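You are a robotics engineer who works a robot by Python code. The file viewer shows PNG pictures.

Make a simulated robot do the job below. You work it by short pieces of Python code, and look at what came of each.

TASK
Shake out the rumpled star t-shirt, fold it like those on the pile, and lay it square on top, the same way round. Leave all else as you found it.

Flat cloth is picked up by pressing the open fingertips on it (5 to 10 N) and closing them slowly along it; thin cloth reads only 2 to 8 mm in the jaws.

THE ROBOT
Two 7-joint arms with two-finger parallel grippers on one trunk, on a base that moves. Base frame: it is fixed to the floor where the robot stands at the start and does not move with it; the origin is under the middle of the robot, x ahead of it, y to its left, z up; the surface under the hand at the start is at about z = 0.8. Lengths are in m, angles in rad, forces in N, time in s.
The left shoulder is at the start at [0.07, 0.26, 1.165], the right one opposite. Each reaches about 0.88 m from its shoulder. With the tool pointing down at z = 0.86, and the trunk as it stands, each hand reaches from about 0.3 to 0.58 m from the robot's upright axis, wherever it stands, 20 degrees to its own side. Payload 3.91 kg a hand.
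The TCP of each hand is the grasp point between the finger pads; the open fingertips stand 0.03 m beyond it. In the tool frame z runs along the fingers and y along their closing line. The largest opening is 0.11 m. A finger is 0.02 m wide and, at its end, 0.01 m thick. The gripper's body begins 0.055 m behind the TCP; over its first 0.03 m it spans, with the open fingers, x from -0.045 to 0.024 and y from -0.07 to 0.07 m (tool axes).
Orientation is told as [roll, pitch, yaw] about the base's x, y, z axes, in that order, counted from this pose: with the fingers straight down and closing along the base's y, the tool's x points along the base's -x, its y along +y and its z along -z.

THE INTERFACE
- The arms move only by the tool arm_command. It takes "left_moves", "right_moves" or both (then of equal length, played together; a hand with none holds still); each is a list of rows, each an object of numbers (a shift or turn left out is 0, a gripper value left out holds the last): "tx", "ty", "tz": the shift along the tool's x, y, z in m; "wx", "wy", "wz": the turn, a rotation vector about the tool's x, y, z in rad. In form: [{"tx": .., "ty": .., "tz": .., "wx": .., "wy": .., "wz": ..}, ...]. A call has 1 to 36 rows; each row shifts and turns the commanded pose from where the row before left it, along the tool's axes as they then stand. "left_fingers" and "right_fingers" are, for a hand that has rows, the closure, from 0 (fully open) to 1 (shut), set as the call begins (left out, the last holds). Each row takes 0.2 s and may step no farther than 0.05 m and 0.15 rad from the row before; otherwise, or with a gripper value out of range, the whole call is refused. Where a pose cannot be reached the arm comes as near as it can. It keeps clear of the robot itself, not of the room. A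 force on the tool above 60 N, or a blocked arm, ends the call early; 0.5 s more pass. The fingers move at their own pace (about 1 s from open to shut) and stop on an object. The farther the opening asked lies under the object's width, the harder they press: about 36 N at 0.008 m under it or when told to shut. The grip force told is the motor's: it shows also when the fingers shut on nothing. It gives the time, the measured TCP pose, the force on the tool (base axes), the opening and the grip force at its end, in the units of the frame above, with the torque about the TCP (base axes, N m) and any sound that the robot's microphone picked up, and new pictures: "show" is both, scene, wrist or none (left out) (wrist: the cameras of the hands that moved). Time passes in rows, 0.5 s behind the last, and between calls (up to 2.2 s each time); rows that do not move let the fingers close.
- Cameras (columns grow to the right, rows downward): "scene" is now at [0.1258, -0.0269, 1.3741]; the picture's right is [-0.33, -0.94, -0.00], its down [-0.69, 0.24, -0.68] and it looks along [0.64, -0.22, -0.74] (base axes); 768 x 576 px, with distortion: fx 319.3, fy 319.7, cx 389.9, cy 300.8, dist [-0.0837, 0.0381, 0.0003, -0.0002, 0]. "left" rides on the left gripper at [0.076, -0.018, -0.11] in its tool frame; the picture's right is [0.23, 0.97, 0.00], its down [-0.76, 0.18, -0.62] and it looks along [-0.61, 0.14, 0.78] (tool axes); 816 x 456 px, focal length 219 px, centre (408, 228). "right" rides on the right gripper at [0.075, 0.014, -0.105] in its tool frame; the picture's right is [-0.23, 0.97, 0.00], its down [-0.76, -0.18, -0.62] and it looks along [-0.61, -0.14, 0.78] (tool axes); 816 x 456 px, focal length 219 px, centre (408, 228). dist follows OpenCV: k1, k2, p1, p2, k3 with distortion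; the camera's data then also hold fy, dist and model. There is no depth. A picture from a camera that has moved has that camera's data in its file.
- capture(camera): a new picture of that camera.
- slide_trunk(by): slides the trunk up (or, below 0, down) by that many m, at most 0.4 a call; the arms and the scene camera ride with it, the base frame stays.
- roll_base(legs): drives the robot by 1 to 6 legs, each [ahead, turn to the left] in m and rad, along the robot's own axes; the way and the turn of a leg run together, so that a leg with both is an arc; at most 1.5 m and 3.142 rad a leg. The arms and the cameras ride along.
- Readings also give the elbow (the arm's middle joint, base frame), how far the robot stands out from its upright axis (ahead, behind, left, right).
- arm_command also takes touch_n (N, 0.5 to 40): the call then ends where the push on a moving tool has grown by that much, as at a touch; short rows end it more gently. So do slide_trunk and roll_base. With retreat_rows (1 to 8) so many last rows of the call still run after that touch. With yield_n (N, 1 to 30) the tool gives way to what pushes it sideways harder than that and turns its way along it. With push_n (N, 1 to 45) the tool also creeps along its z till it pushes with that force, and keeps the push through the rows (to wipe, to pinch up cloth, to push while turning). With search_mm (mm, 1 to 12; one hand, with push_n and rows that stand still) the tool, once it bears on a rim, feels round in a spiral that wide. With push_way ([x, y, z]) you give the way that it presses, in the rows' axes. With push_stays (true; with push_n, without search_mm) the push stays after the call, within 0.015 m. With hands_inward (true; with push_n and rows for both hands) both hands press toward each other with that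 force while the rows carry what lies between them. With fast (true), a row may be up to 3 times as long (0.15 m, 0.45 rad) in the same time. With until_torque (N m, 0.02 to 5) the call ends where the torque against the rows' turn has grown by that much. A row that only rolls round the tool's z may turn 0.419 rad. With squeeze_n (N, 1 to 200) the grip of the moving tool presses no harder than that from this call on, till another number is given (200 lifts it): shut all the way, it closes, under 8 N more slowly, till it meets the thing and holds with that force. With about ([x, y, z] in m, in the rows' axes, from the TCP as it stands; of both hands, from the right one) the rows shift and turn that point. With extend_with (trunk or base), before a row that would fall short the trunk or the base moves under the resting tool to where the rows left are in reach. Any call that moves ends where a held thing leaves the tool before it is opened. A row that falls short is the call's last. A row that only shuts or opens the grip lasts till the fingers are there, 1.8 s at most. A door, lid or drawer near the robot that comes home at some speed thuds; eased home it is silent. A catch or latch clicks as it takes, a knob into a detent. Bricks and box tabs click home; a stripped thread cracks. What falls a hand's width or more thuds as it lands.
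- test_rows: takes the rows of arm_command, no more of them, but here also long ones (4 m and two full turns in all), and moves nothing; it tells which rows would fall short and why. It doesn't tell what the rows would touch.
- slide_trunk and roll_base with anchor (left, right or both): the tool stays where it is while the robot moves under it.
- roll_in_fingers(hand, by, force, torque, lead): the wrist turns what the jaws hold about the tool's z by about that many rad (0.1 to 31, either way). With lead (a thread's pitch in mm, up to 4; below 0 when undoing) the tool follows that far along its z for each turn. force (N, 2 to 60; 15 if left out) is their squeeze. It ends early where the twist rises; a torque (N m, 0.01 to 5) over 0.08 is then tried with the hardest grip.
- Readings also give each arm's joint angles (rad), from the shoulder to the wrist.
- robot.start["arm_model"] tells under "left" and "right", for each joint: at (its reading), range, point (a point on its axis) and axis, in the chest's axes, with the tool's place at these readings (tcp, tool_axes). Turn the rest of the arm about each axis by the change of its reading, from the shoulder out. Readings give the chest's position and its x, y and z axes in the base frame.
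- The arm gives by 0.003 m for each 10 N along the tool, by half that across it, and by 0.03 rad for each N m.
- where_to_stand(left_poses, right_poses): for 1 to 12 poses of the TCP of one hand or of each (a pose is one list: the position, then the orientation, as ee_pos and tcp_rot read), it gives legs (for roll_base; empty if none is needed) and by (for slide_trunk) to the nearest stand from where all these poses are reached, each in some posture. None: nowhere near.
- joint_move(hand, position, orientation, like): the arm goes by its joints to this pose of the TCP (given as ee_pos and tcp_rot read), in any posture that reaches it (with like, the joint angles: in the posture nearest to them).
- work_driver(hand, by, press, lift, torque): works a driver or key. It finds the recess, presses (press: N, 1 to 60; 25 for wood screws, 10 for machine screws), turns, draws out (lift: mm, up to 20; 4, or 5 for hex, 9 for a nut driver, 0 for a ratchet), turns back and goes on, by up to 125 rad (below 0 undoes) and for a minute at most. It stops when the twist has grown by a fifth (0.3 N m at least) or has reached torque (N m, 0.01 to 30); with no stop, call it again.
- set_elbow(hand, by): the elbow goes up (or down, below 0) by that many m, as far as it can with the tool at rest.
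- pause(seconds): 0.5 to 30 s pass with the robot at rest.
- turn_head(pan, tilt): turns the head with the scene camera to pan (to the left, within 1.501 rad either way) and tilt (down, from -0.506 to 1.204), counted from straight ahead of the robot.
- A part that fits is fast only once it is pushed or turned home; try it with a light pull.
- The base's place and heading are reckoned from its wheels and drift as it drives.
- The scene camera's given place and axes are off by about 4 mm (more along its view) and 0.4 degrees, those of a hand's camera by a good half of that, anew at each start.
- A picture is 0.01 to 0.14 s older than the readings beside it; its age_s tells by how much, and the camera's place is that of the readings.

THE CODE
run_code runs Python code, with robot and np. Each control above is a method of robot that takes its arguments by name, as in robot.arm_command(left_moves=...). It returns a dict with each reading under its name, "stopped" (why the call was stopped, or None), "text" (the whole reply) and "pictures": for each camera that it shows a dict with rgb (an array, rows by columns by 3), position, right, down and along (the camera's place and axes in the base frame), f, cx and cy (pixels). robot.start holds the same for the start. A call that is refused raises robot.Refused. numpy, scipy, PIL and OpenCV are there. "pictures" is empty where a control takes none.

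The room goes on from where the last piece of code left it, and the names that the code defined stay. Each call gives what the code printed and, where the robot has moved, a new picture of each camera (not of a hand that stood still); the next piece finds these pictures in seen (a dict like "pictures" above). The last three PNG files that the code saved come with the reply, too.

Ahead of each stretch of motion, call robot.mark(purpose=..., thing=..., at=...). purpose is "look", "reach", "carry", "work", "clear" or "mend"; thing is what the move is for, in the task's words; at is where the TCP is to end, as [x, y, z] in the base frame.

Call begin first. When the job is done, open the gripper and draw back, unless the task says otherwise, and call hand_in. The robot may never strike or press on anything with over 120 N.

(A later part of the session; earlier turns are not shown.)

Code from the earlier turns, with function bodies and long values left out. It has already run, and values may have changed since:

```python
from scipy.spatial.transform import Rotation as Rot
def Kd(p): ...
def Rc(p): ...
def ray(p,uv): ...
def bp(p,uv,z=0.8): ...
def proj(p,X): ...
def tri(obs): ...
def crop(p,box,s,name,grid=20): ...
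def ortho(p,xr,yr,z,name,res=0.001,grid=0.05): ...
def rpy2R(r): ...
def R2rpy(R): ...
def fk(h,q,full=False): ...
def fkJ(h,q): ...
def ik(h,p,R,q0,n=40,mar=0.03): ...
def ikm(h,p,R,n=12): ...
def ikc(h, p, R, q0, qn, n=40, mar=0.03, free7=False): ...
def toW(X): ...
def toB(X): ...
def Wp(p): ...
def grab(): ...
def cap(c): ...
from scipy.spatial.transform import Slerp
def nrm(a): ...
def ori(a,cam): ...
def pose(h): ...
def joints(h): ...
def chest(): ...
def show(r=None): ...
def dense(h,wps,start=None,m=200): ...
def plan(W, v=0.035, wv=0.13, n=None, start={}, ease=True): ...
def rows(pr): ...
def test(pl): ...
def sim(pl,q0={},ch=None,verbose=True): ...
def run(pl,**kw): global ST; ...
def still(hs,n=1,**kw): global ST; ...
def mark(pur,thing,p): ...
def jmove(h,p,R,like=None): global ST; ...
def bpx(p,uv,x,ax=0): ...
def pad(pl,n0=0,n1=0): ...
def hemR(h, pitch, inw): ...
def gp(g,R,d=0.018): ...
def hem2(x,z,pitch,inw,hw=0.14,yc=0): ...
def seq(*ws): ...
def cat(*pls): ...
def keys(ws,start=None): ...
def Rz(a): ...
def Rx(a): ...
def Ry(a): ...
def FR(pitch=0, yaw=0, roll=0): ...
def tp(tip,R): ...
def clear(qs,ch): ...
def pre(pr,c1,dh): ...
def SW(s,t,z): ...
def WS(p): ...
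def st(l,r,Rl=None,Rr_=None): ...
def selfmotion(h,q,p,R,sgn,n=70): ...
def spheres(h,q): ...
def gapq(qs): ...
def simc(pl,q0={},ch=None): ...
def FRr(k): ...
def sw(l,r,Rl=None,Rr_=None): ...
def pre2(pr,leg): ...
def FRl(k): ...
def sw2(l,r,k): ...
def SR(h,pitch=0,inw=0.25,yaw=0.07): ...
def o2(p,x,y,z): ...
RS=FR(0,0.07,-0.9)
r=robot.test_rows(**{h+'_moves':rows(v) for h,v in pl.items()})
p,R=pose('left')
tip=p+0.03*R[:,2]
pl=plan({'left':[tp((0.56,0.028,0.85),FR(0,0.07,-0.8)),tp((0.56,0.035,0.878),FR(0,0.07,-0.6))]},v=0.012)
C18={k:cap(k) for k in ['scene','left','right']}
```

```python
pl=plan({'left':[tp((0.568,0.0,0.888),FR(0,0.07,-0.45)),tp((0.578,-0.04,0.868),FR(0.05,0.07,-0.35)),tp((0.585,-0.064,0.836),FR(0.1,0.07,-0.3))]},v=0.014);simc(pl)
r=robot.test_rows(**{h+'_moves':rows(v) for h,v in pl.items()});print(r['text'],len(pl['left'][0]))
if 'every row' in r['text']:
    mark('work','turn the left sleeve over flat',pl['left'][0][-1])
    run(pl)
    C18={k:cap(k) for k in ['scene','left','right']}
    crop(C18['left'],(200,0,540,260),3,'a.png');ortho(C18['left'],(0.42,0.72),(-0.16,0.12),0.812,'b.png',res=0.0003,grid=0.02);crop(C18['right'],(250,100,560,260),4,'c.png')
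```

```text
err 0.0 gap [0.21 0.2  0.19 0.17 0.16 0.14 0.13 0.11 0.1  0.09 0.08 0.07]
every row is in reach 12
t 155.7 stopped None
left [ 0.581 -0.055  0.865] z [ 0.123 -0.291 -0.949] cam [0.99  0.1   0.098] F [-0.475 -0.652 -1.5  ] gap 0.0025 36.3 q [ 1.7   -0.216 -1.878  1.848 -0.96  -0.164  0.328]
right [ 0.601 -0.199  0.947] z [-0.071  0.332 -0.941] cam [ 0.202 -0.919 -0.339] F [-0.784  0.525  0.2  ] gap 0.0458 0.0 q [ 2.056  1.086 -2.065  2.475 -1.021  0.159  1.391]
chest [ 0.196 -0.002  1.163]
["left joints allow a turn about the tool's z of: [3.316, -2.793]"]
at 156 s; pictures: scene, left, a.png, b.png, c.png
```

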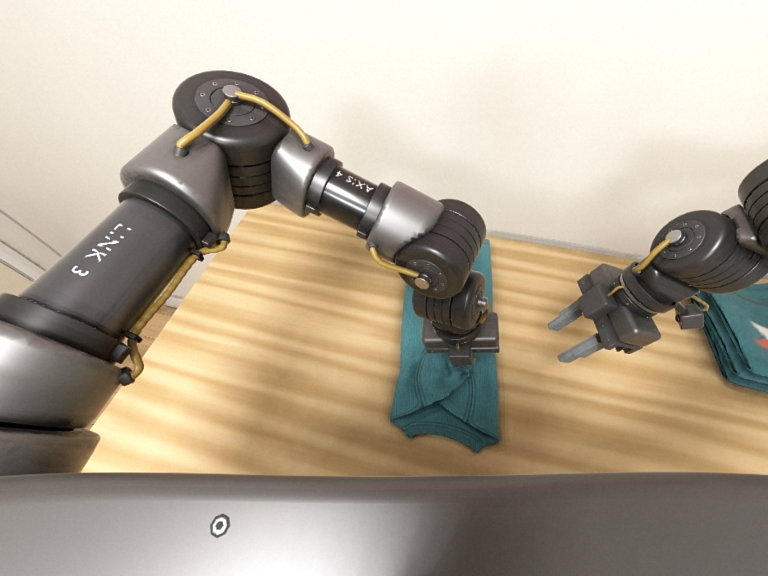

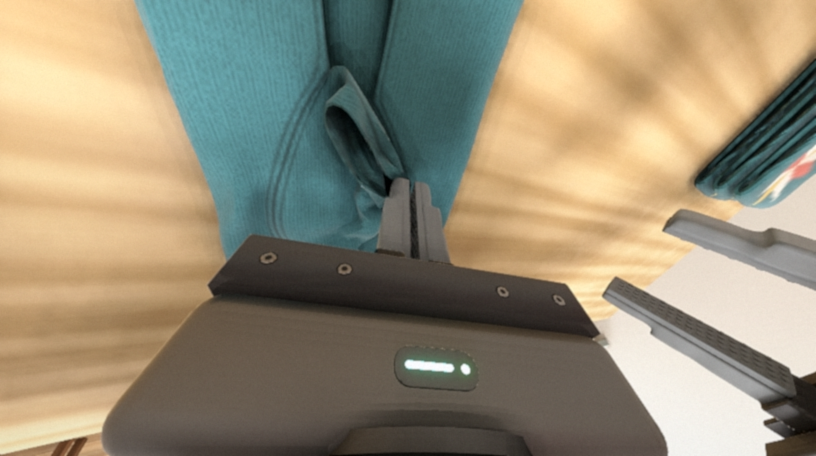

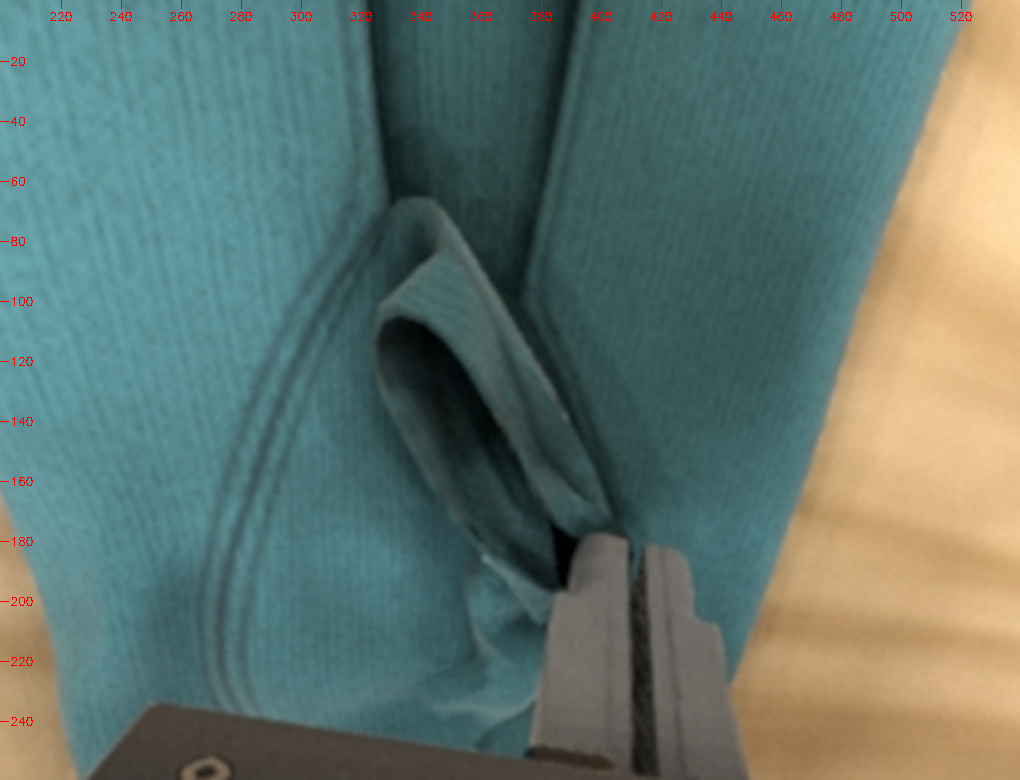

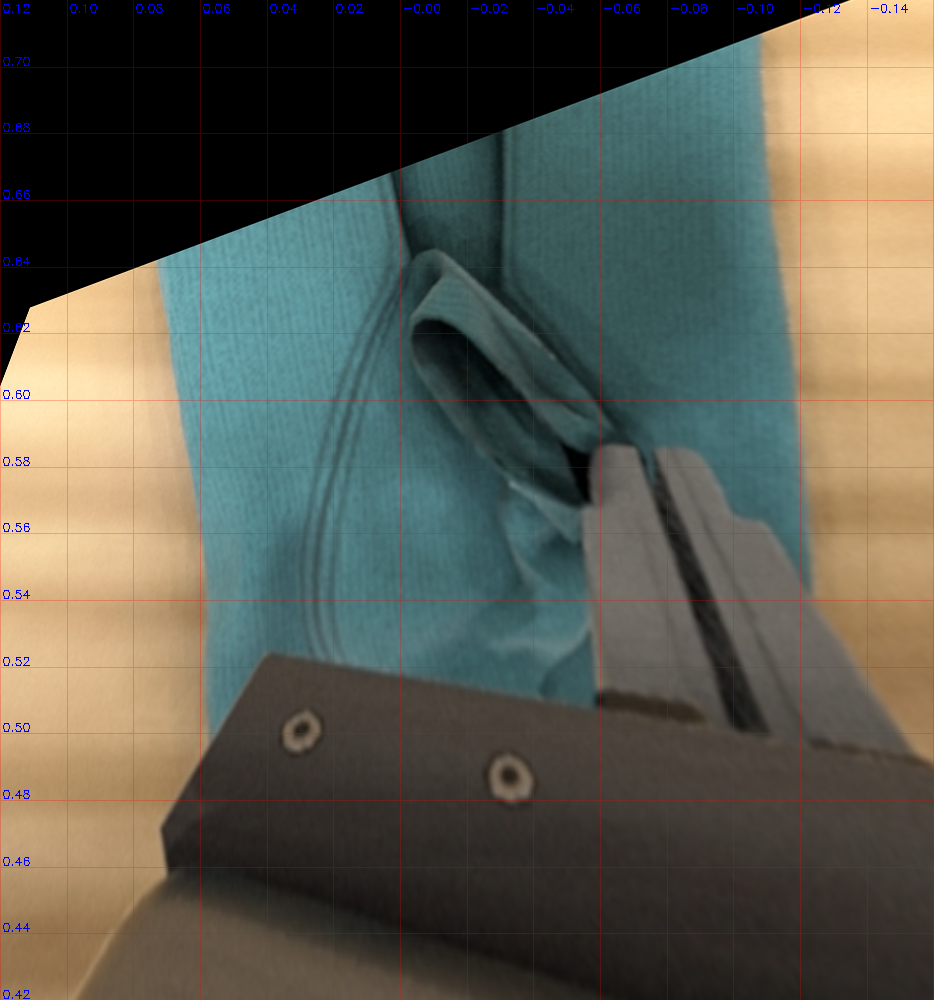

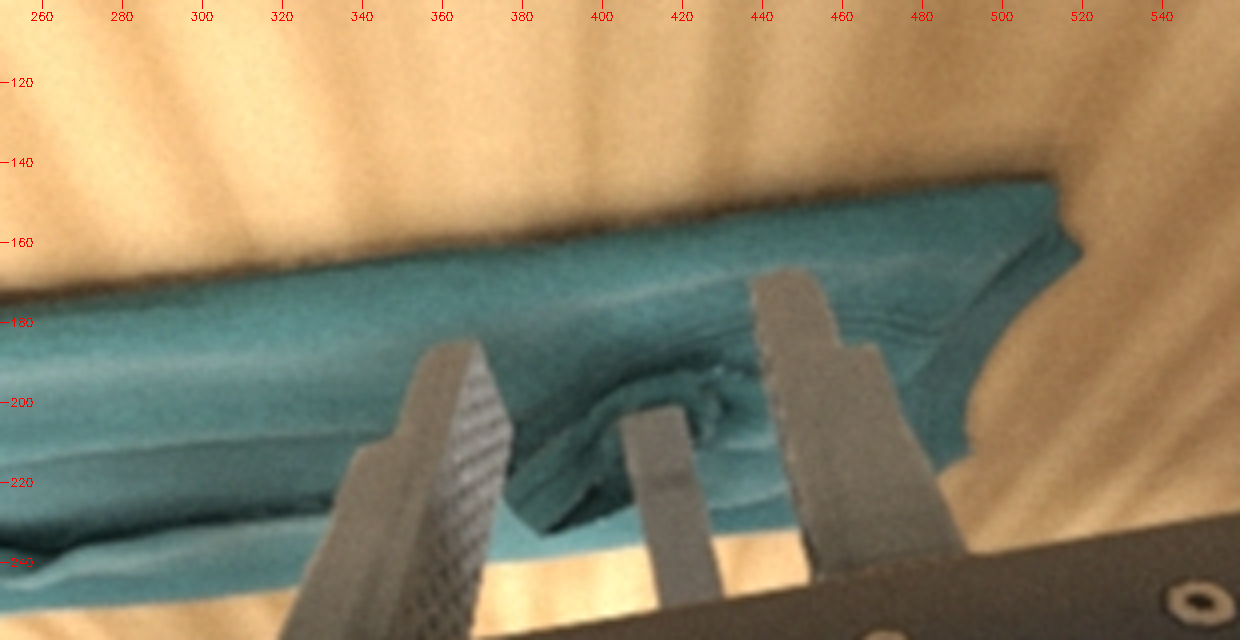

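```python
Rk=FR(0.1,0.07,-0.35)
pl=pad(plan({'left':[tp((0.597,-0.085,0.829),Rk),tp((0.607,-0.105,0.831),Rk),tp((0.60,-0.085,0.875),Rk),tp((0.58,0.04,0.90),FR(0,0.07,-0.3))]},v=0.02),2,0);simc(pl)
r=robot.test_rows(**{h+'_moves':rows(v) for h,v in pl.items()});print(r['text'],len(pl['left'][0]))
```

```text
err 0.0 gap [0.07 0.07 0.07 0.07 0.05 0.03 0.04 0.05 0.07 0.08 0.09 0.11 0.13 0.15 0.17 0.18]
every row is in reach 16
at 156 s; pictures: scene
```

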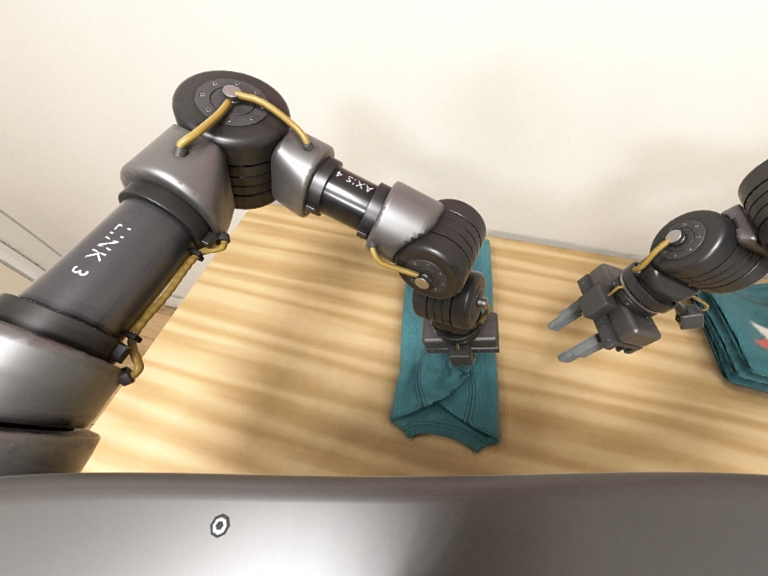

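```python
pl=pad(plan({'left':[tp((0.596,-0.082,0.83),Rk),tp((0.605,-0.099,0.833),Rk),tp((0.60,-0.088,0.878),Rk),tp((0.575,0.04,0.90),FR(0,0.07,-0.3))]},v=0.02),2,0)
mark('clear','left sleeve of the t-shirt',pl['left'][0][-1])
run(pl,left_fingers=0.8)
C19={k:cap(k) for k in ['scene','left','right']}
ortho(C19['scene'],(0.4,0.97),(-0.28,0.32),0.81,'a.png',res=0.0007);crop(C19['left'],(330,20,620,260),4,'b.png');crop(C19['right'],(130,100,560,270),3,'c.png')
```

```text
t 159.6 stopped None
left [0.575 0.048 0.929] z [ 0.018 -0.293 -0.956] cam [ 0.997  0.071 -0.003] F [-0.566 -0.693 -1.7  ] gap 0.0224 0.0 q [ 1.805  0.094 -1.785  2.07  -1.002  0.04   0.269]
right [ 0.602 -0.199  0.947] z [-0.071  0.332 -0.941] cam [ 0.202 -0.919 -0.339] F [-0.752  0.21  -0.1  ] gap 0.0458 0.1 q [ 2.058  1.086 -2.063  2.475 -1.021  0.162  1.393]
chest [ 0.196 -0.002  1.162]
["left joints allow a turn about the tool's z of: [3.316, -2.793]"]
at 160 s; pictures: scene, left, a.png, b.png, c.png
```

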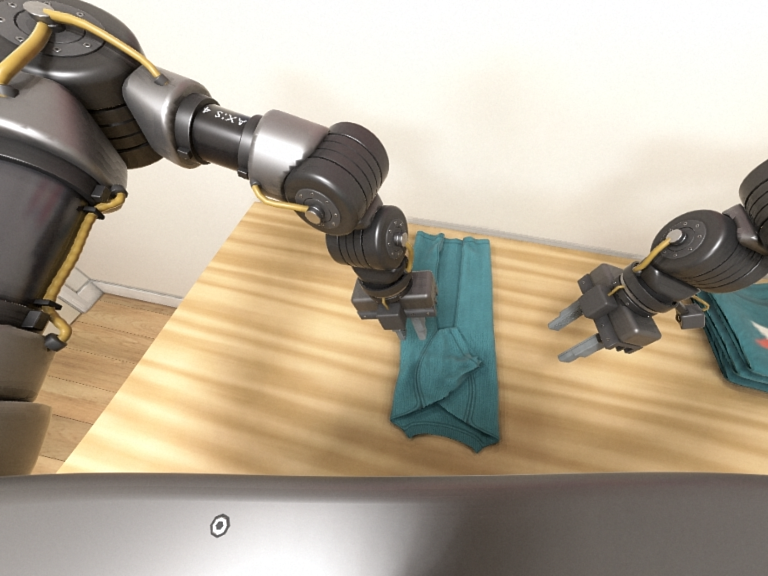

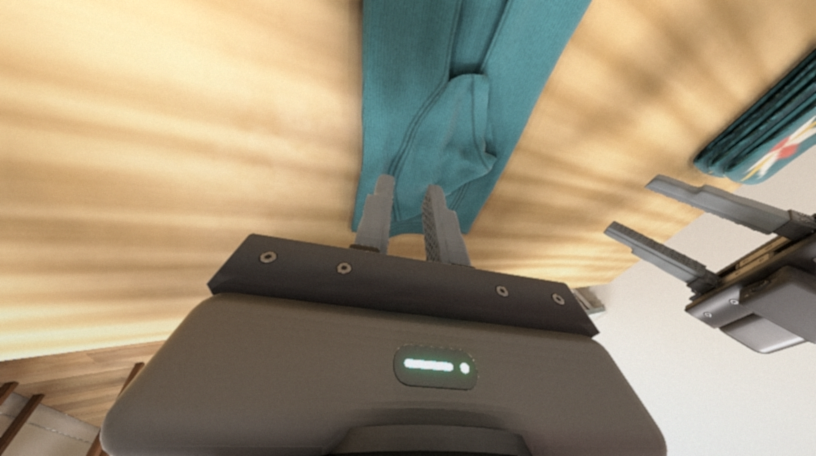

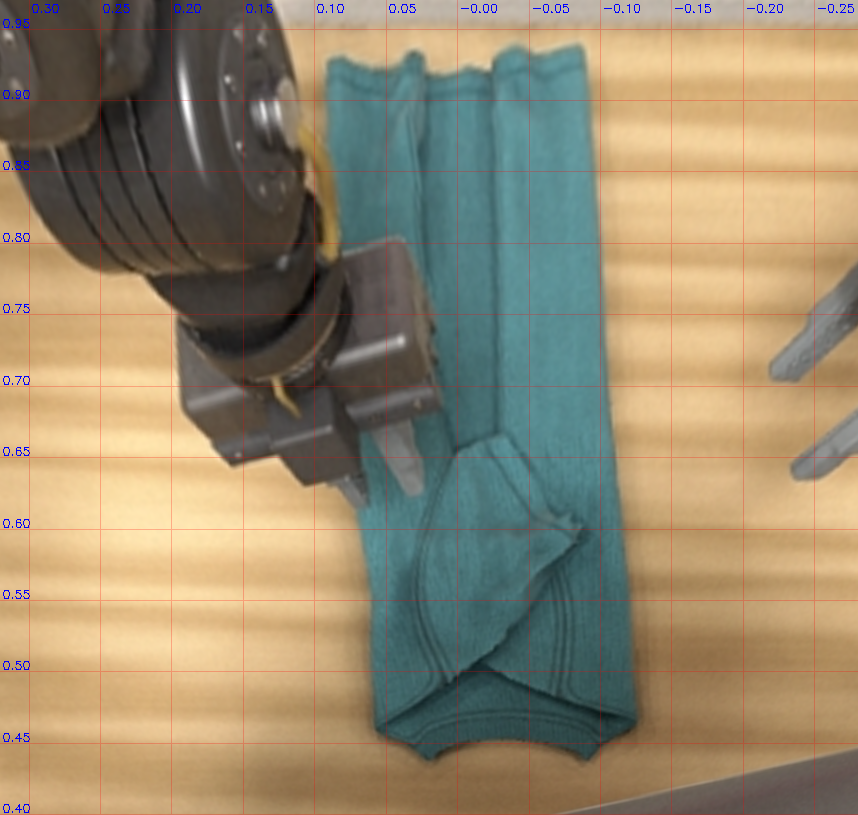

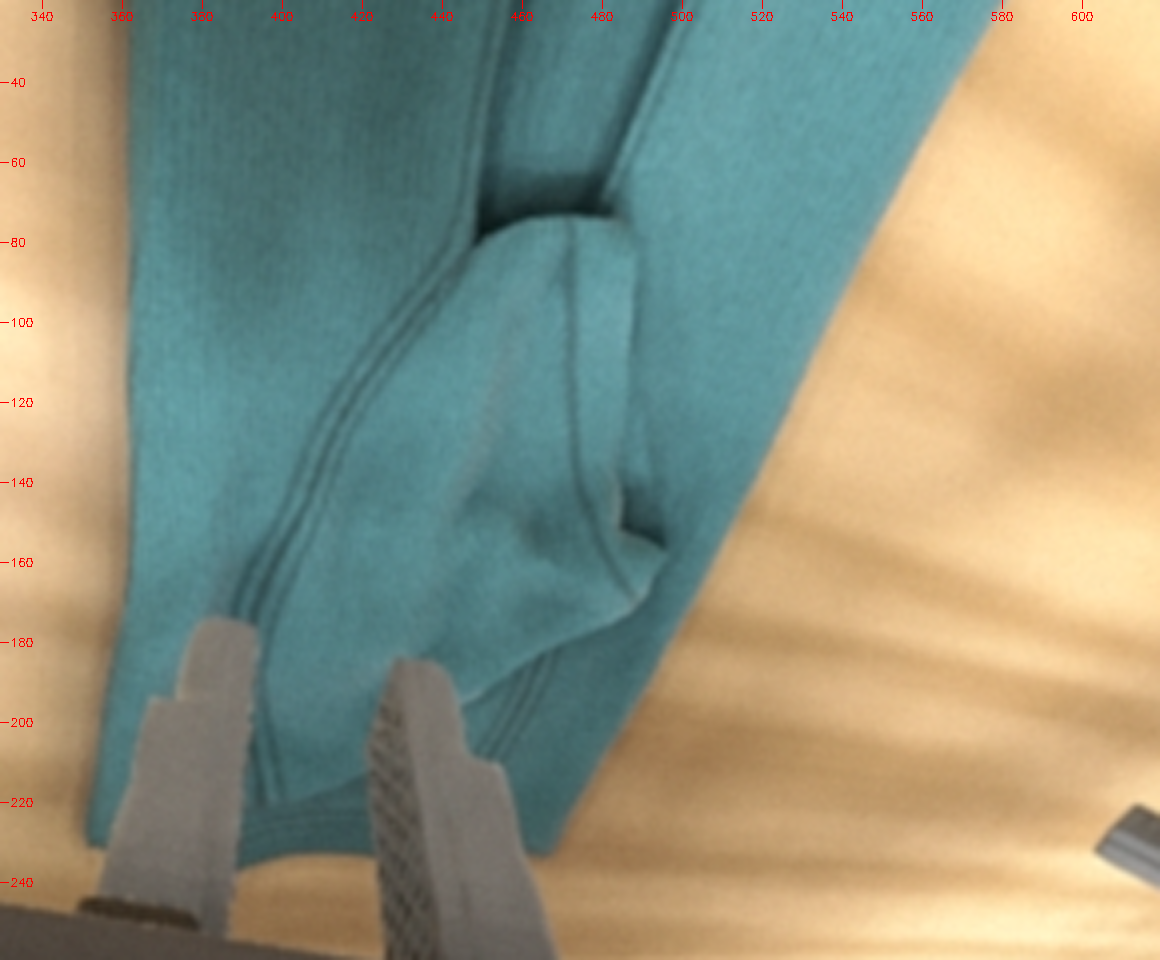

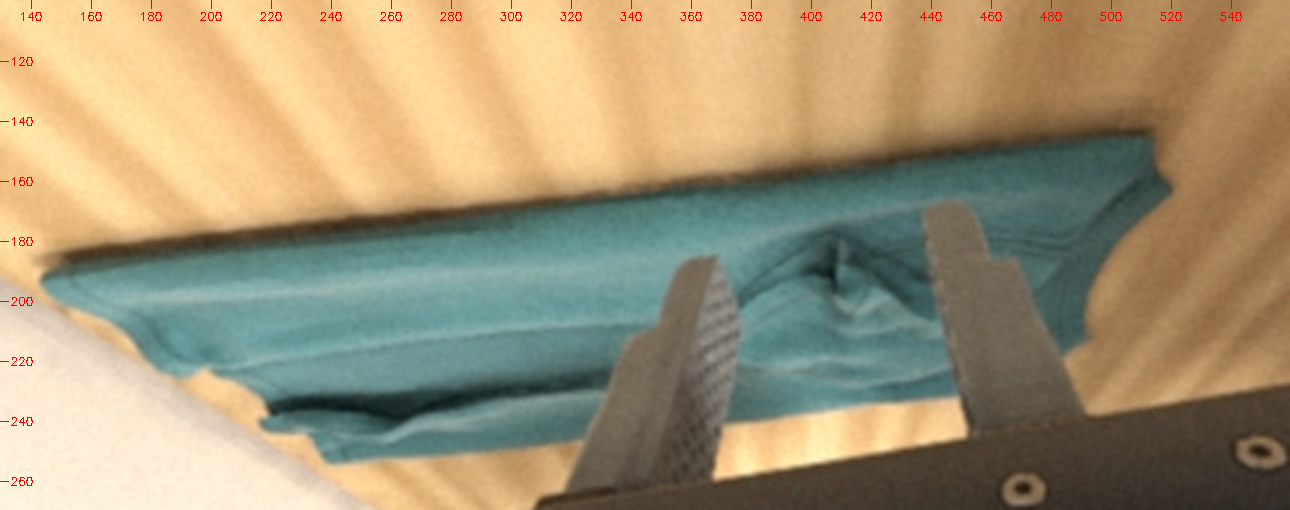

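```python
mark('reach','shoulders of the t-shirt',(0.468,-0.12,0.895))
ST=robot.roll_base(legs=[[-0.055,-0.22]]);show()
RSl=SR('left',0,0.25);RSr=SR('right',0,0.25)
pl=plan(seq({'left':tp((0.464,0.047,0.868),RSl),'right':tp((0.468,-0.113,0.868),RSr)}),v=0.03,wv=0.14);q=simc(pl)
e={h:(pl[h][0][-1],pl[h][1][-1]) for h in pl}
p2=plan(seq({'left':tp((0.464,0.047,0.805),RSl),'right':tp((0.468,-0.113,0.805),RSr)},{'left':tp((0.65,0.06,0.98),SR('left',0.15)),'right':tp((0.66,-0.1,0.98),SR('right',0.15))},{'left':tp((0.86,0.075,0.835),SR('left',0.3)),'right':tp((0.865,-0.085,0.835),SR('right',0.3))}),start=e);print(simc(p2,q))
r=robot.test_rows(**{h+'_moves':rows(v) for h,v in pl.items()});print(r['text'],len(pl['left'][0]))
if 'every row' in r['text']:
    run(pl,left_fingers=0.58,right_fingers=0.58)
    C20={k:cap(k) for k in ['scene','left','right']}
    ortho(C20['scene'],(0.4,0.97),(-0.28,0.32),0.808,'a.png',res=0.0007)
    ortho(C20['left'],(0.41,0.57),(-0.08,0.12),0.806,'b.png',res=0.00025,grid=0.01);ortho(C20['right'],(0.41,0.57),(-0.18,0.02),0.806,'c.png',res=0.00025,grid=0.01)
```

```text
t 161.2 stopped None
left [ 0.521 -0.043  0.929] z [-0.046 -0.289 -0.956] cam [ 0.989 -0.15  -0.002] F [-1.054 -0.583 -1.5  ] gap 0.0224 0.0 q [ 1.805  0.094 -1.785  2.068 -1.002  0.042  0.267]
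right [ 0.492 -0.289  0.947] z [ 0.003  0.34  -0.94 ] cam [-0.004 -0.94  -0.34 ] F [-0.935  0.128 -0.1  ] gap 0.0458 0.0 q [ 2.058  1.086 -2.063  2.477 -1.023  0.161  1.393]
chest [ 0.14  -0.008  1.162]
err 0.0085 gap [0.18 0.18 0.17 0.17 0.16 0.16 0.15 0.15 0.14 0.14 0.14 0.14 0.14 0.14 0.13]
err 0.0003 gap [0.13 0.13 0.13 0.13 0.13 0.13 0.13 0.13 0.13 0.13 0.13 0.13 0.13 0.13 0.13 0.13 0.13 0.13 0.13]
{'left': array([ 1.572,  0.167, -1.83 ,  1.   , -0.973,  0.053,  0.918]), 'right': array([ 1.566,  0.132, -1.835,  0.898, -0.966,  0.149,  0.736])}
right hand would fall short: row 7 (row 7: joint 3, 4 at its end (1 is at the shoulder); short by 0.014 m and 0.017 rad; another posture of the arm reaches the last pose; with extend_with the robot looks for a place from which the rows are in reach) 15
at 161 s; pictures: scene, right, left
```

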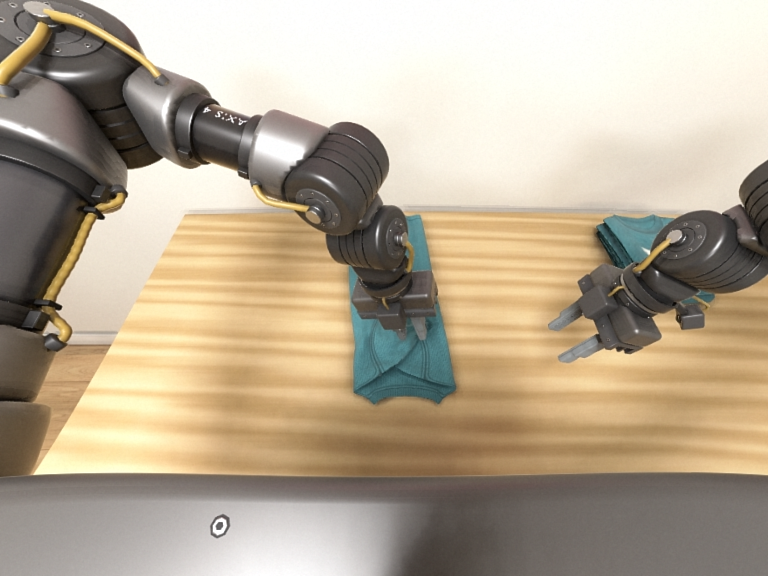

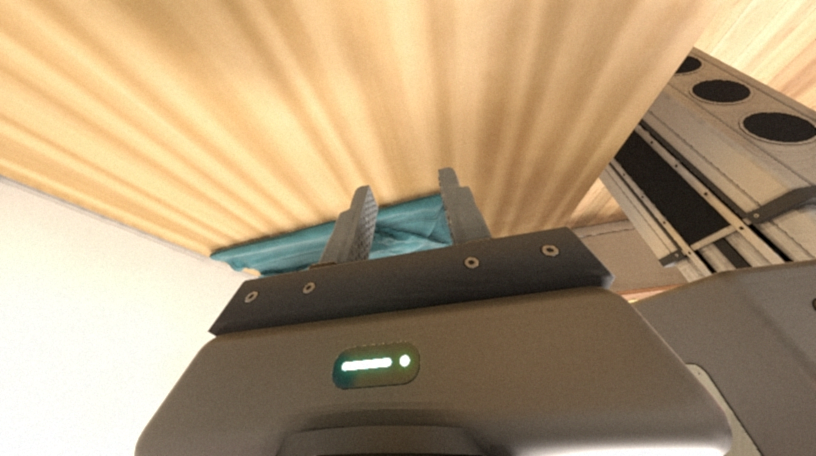

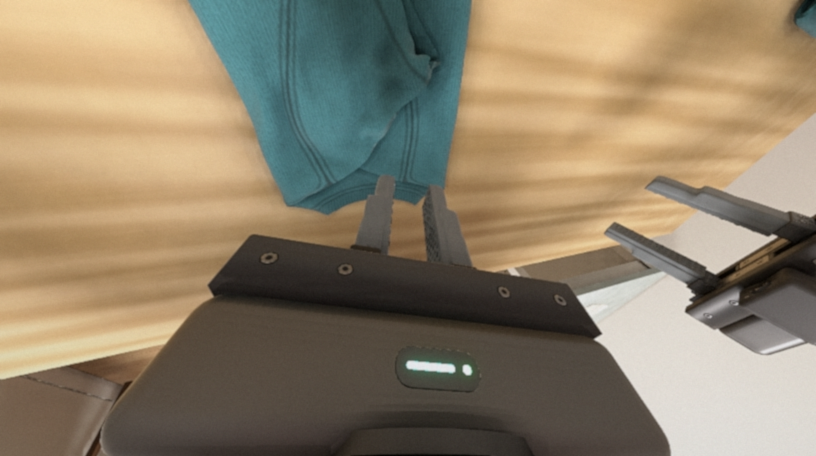

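```python
RSl=SR('left',0,0.18);RSr=SR('right',0,0.18)
pl=plan(seq({'left':tp((0.49,0.015,0.885),Slerp([0,1],Rot.from_matrix([pose('left')[1],RSl]))(0.55).as_matrix()),'right':tp((0.495,-0.16,0.888),SR('right',0,0.2))},{'left':tp((0.464,0.047,0.86),RSl),'right':tp((0.468,-0.113,0.86),RSr)}),v=0.03,wv=0.14);q=simc(pl)
r=robot.test_rows(**{h+'_moves':rows(v) for h,v in pl.items()});print(r['text'],len(pl['left'][0]))
if 'every row' in r['text']:
    run(pl,left_fingers=0.58,right_fingers=0.58)
    C20={k:cap(k) for k in ['scene','left','right']}
    ortho(C20['scene'],(0.4,0.97),(-0.28,0.32),0.808,'a.png',res=0.0007)
    ortho(C20['left'],(0.41,0.57),(-0.08,0.12),0.806,'b.png',res=0.00025,grid=0.01);ortho(C20['right'],(0.41,0.57),(-0.18,0.02),0.806,'c.png',res=0.00025,grid=0.01)
```

```text
err 0.0016 gap [0.18 0.17 0.16 0.15 0.14 0.13 0.12 0.12 0.12 0.11 0.11 0.11 0.12 0.12 0.12]
every row is in reach 15
t 164.5 stopped None
left [0.464 0.053 0.89 ] z [ 0.015 -0.181 -0.983] cam [-0.072  0.981 -0.182] F [ 1.017 -0.311 -3.   ] gap 0.0465 0.0 q [ 1.778  0.161 -1.881  2.423 -1.094 -0.188  2.274]
right [ 0.469 -0.118  0.889] z [-0.014  0.177 -0.984] cam [ 0.066 -0.982 -0.177] F [-0.834  0.393  0.   ] gap 0.0458 0.1 q [ 1.85   0.297 -2.012  2.466 -0.974 -0.171  1.997]
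chest [ 0.141 -0.008  1.163]
["left joints allow a turn about the tool's z of: [5.236, -0.698]", "right joints allow a turn about the tool's z of: [1.047, -4.887]"]
at 165 s; pictures: scene, right, left, a.png, b.png, c.png
```

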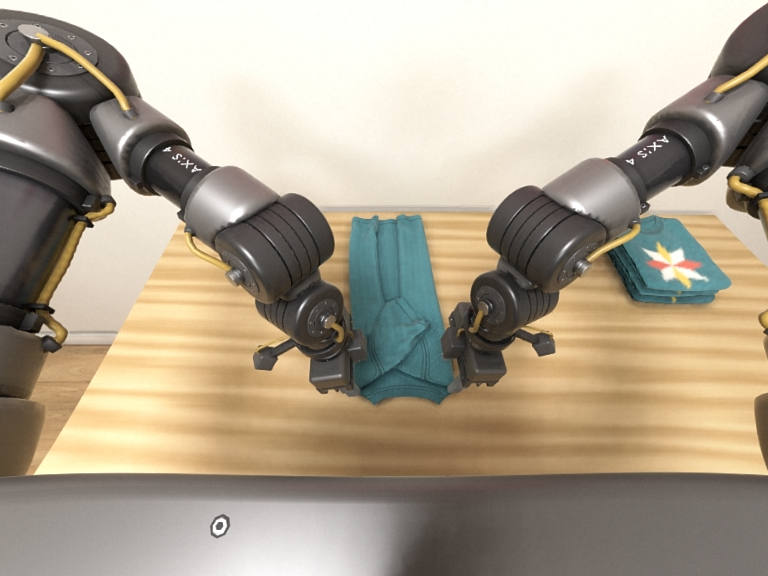

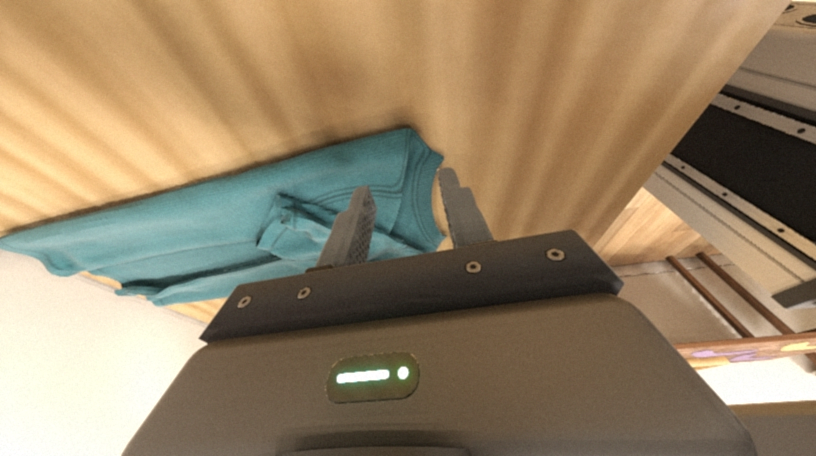

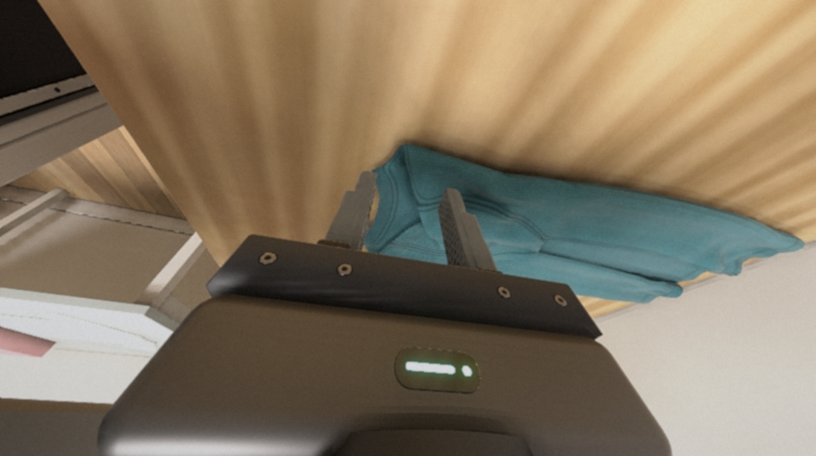

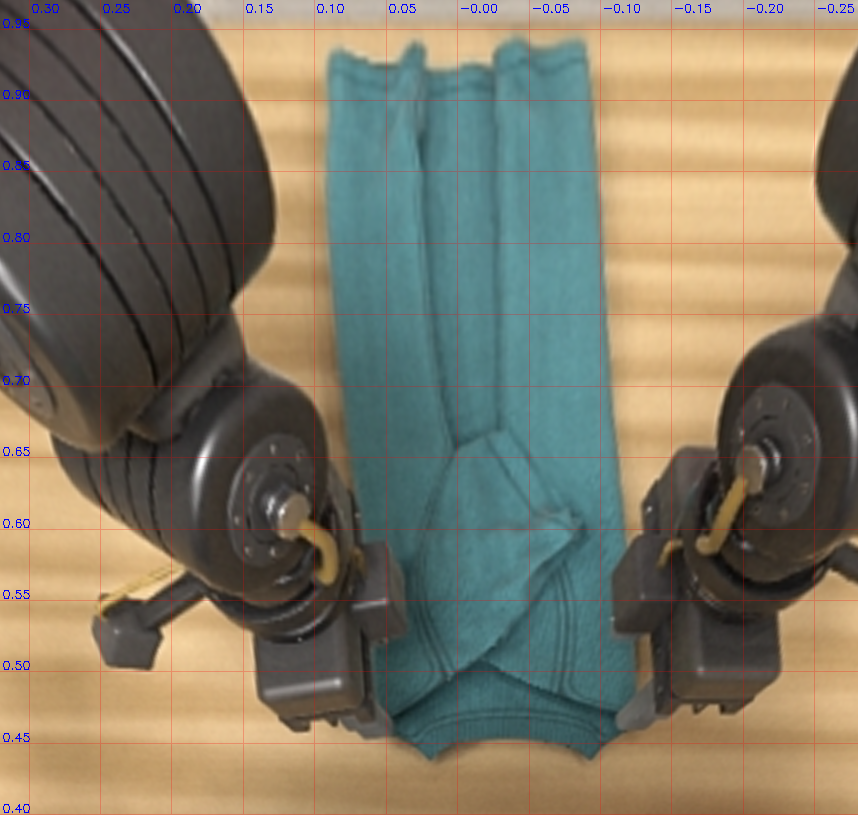

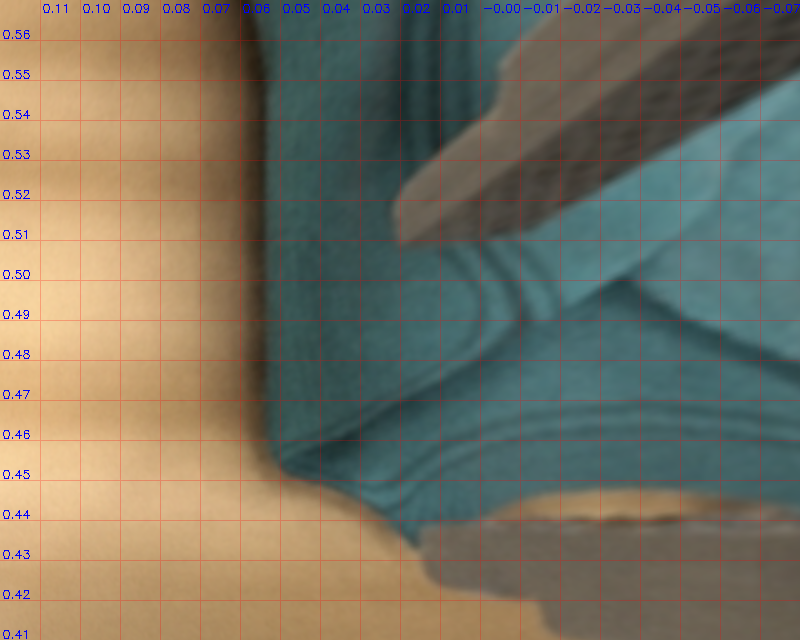

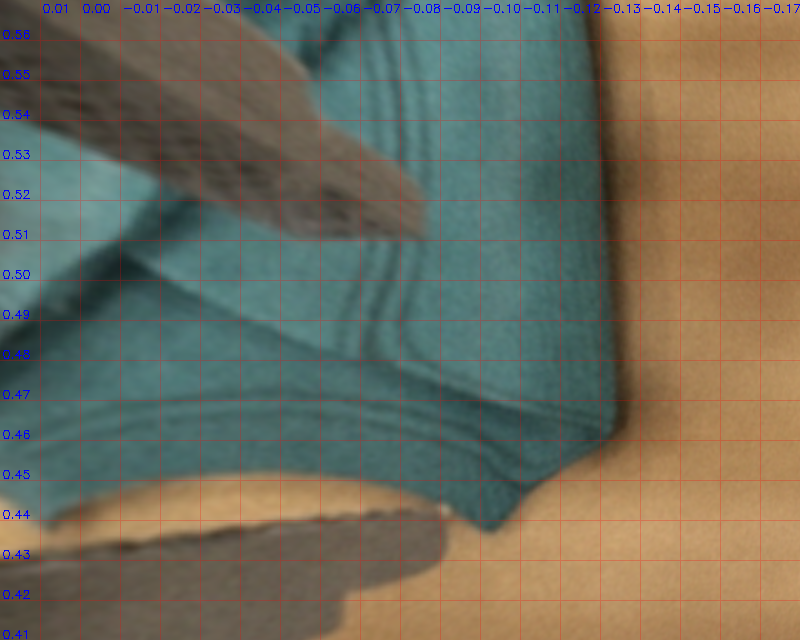

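```python
pl=plan(seq({'left':tp((0.461,0.042,0.83),RSl),'right':tp((0.467,-0.120,0.83),RSr)},{'left':tp((0.461,0.042,0.809),RSl),'right':tp((0.467,-0.120,0.809),RSr)}),v=0.014)
r=robot.test_rows(**{h+'_moves':rows(v) for h,v in pl.items()});print(r['text'],len(pl['left'][0]))
if 'every row' in r['text']:
    mark('reach','shoulders of the t-shirt',pl['right'][0][-1])
    run(pl)
    still(['left','right'],5,push_n=6)
```

```text
every row is in reach 6
t 166.0 stopped None
left [0.461 0.048 0.839] z [ 0.014 -0.173 -0.985] cam [-0.069  0.983 -0.173] F [ 0.67  -0.028 -2.3  ] gap 0.0465 0.0 q [ 1.646  0.122 -1.955  2.351 -1.105 -0.314  2.213]
right [ 0.468 -0.126  0.839] z [-0.014  0.177 -0.984] cam [ 0.066 -0.982 -0.177] F [-0.57   0.292  0.3  ] gap 0.0458 0.1 q [ 1.705  0.309 -2.073  2.414 -0.983 -0.307  1.902]
chest [ 0.141 -0.008  1.163]
["left joints allow a turn about the tool's z of: [5.061, -0.698]", "right joints allow a turn about the tool's z of: [1.047, -4.887]"]
t 167.3 stopped None
left [0.46  0.046 0.833] z [ 0.022 -0.171 -0.985] cam [-0.069  0.983 -0.172] F [0.644 1.495 6.8  ] gap 0.0465 0.1 q [ 1.632  0.113 -1.963  2.342 -1.11  -0.335  2.215]
right [ 0.467 -0.124  0.834] z [-0.008  0.177 -0.984] cam [ 0.066 -0.982 -0.177] F [-0.424 -0.519  5.7  ] gap 0.0458 0.1 q [ 1.691  0.305 -2.079  2.405 -0.984 -0.325  1.897]
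chest [ 0.14  -0.008  1.163]
["left joints allow a turn about the tool's z of: [5.061, -0.698]", "right joints allow a turn about the tool's z of: [1.047, -4.887]"]
at 167 s; pictures: scene, right, left
```

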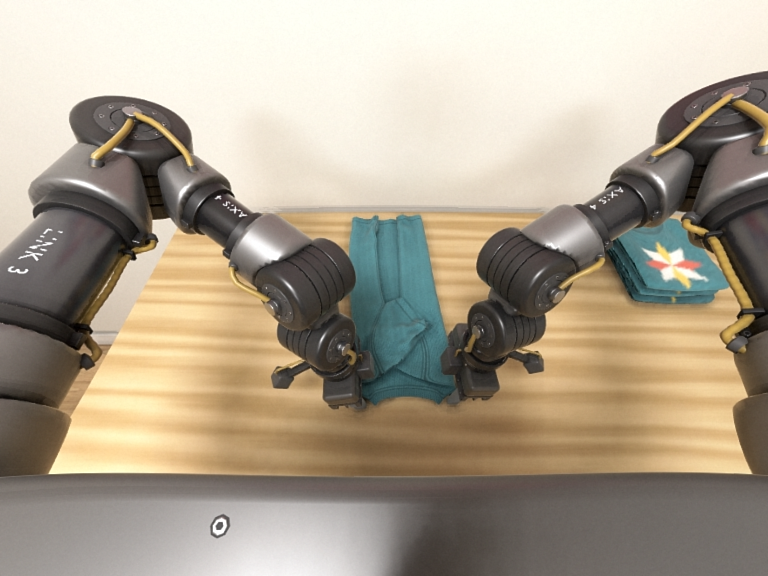

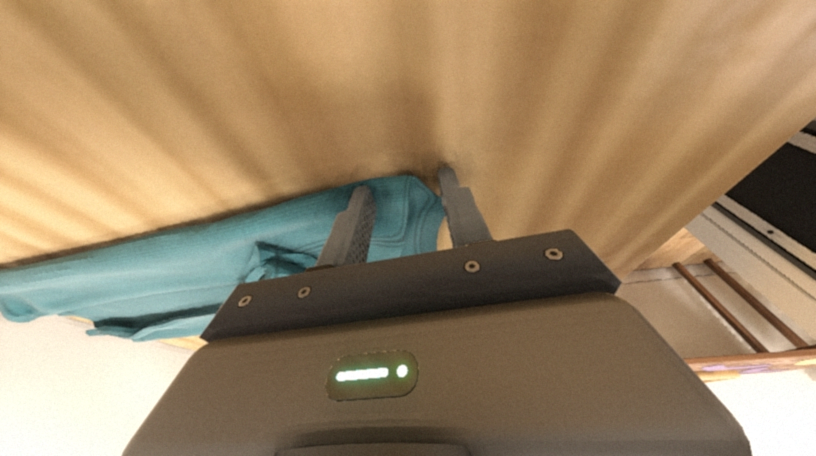

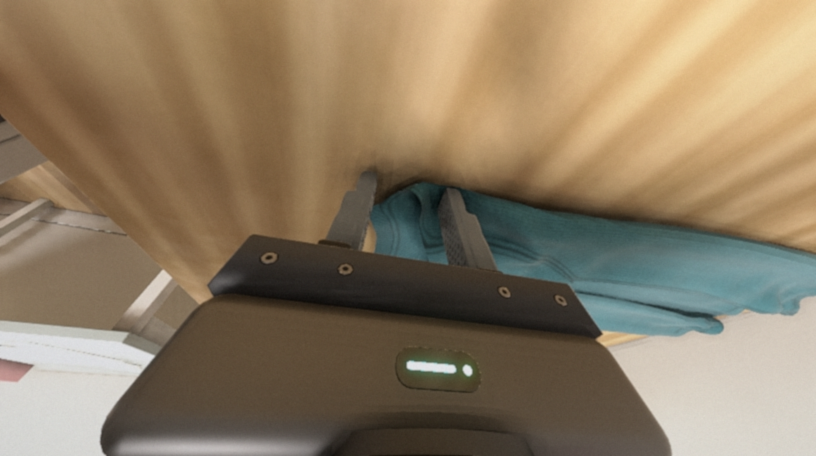

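```python
pL,RL_=pose('left');pR,RR=pose('right');d=Rz(0.07)@[0.014,0,0]
pl=pad(plan({'left':[(pL+d,RL_)],'right':[(pR+d,RR)]},n=4,ease=False),0,3)
run(pl,push_n=6,left_fingers=1.0,right_fingers=1.0,squeeze_n=25)
for h in ['left','right']:
    p,R=pose(h);print(h,p+0.03*R[:,2])
```

```text
t 169.2 stopped None
left [0.474 0.047 0.834] z [ 0.012 -0.175 -0.985] cam [-0.069  0.982 -0.175] F [0.557 0.469 6.   ] gap 0.003 35.5 q [ 1.63   0.15  -1.953  2.3   -1.098 -0.297  2.138]
right [ 0.482 -0.123  0.834] z [-0.007  0.18  -0.984] cam [ 0.068 -0.981 -0.18 ] F [-0.73  -0.328  6.5  ] gap 0.0044 29.1 q [ 1.693  0.325 -2.068  2.361 -0.979 -0.291  1.843]
chest [ 0.141 -0.008  1.163]
["left joints allow a turn about the tool's z of: [5.061, -0.873]", "right joints allow a turn about the tool's z of: [1.047, -4.712]"]
left [0.474 0.042 0.804]
right [ 0.482 -0.118  0.804]
at 169 s; pictures: scene, right, left
```

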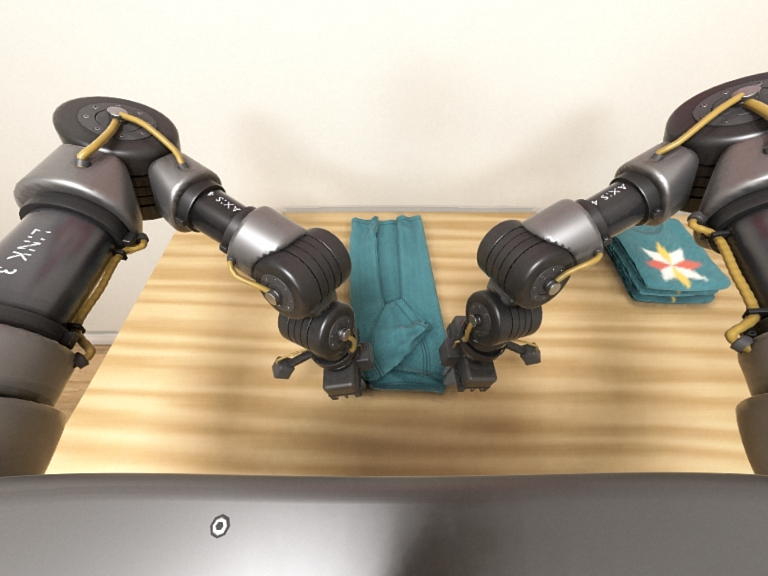

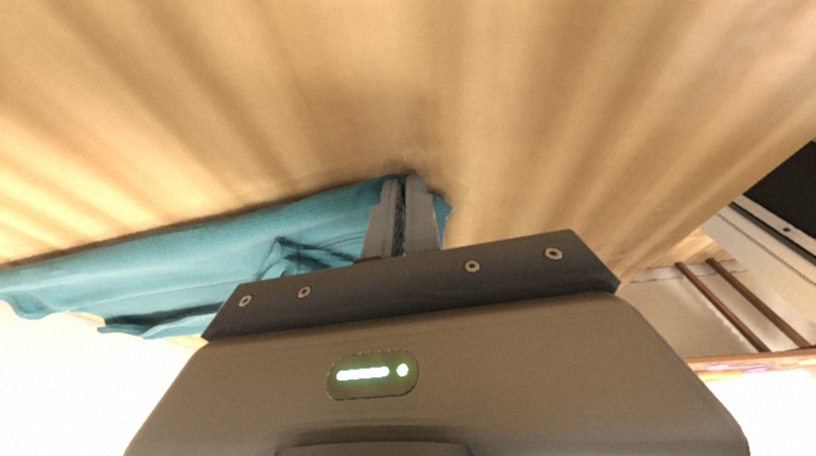

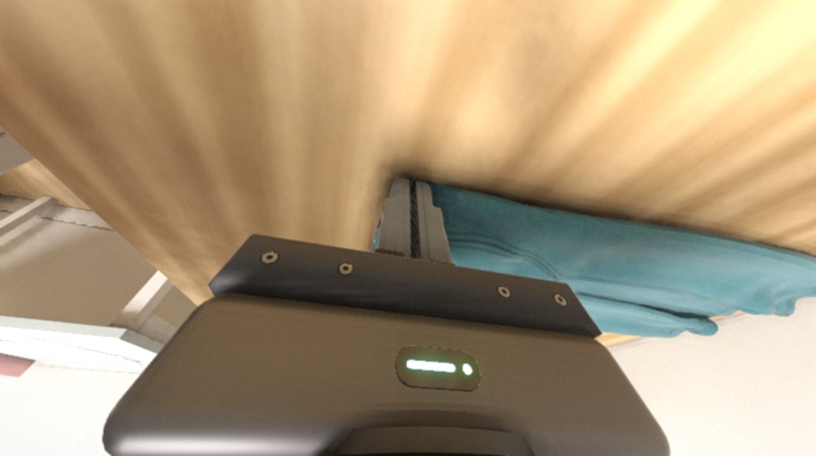

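```python
def sh(x,z,pitch,yc=None,hw=0.0805,yaw=0.06,inw=0.18):
    if yc is None: yc=-0.038+(x-0.478)*0.081
    c=np.array([x,yc,z]);d=Rz(yaw)@[0,hw,0]
    return {'left':tp(c+d,SR('left',pitch,inw,yaw)),'right':tp(c-d,SR('right',pitch,inw,yaw))}
pl=plan(seq(sh(0.50,0.865,0),sh(0.57,0.94,0.05),sh(0.67,0.97,0.12),sh(0.77,0.935,0.2),sh(0.825,0.875,0.27),sh(0.843,0.845,0.3)),v=0.024);simc(pl)
r=robot.test_rows(**{h+'_moves':rows(v) for h,v in pl.items()});print(r['text'],len(pl['left'][0]))
if 'every row' in r['text']:
    mark('work','fold the t-shirt in half',pl['right'][0][-1])
    run(pl,squeeze_n=200)
    C21={k:cap(k) for k in ['scene','left','right']}
    ortho(C21['scene'],(0.62,0.97),(-0.2,0.2),0.815,'a.png',res=0.0005,grid=0.02)
    ortho(C21['left'],(0.64,0.96),(-0.14,0.14),0.81,'b.png',res=0.0005,grid=0.02);ortho(C21['right'],(0.64,0.96),(-0.14,0.14),0.81,'c.png',res=0.0005,grid=0.02)
```

```text
err 0.0 gap [0.12 0.12 0.12 0.12 0.12 0.12 0.12 0.12 0.12 0.12 0.12 0.12 0.12 0.12 0.12 0.12 0.12 0.12 0.12 0.12 0.12 0.12 0.12]
every row is in reach 23
t 174.1 stopped None
left [0.83  0.076 0.87 ] z [ 0.298 -0.165 -0.94 ] cam [-0.005  0.985 -0.174] F [ 0.086 -1.167 -3.3  ] gap 0.003 35.9 q [ 1.702  0.133 -2.072  1.164 -0.874  0.112  1.155]
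right [ 0.839 -0.094  0.87 ] z [ 0.272  0.198 -0.942] cam [ 0.116 -0.978 -0.172] F [-1.117  0.047  0.6  ] gap 0.0044 28.8 q [ 1.719  0.112 -2.152  1.107 -0.794  0.223  1.042]
chest [ 0.141 -0.008  1.162]
["left joints allow a turn about the tool's z of: [4.363, -2.269]", "right joints allow a turn about the tool's z of: [2.618, -4.363]"]
at 174 s; pictures: scene, right, left, a.png, b.png, c.png
```

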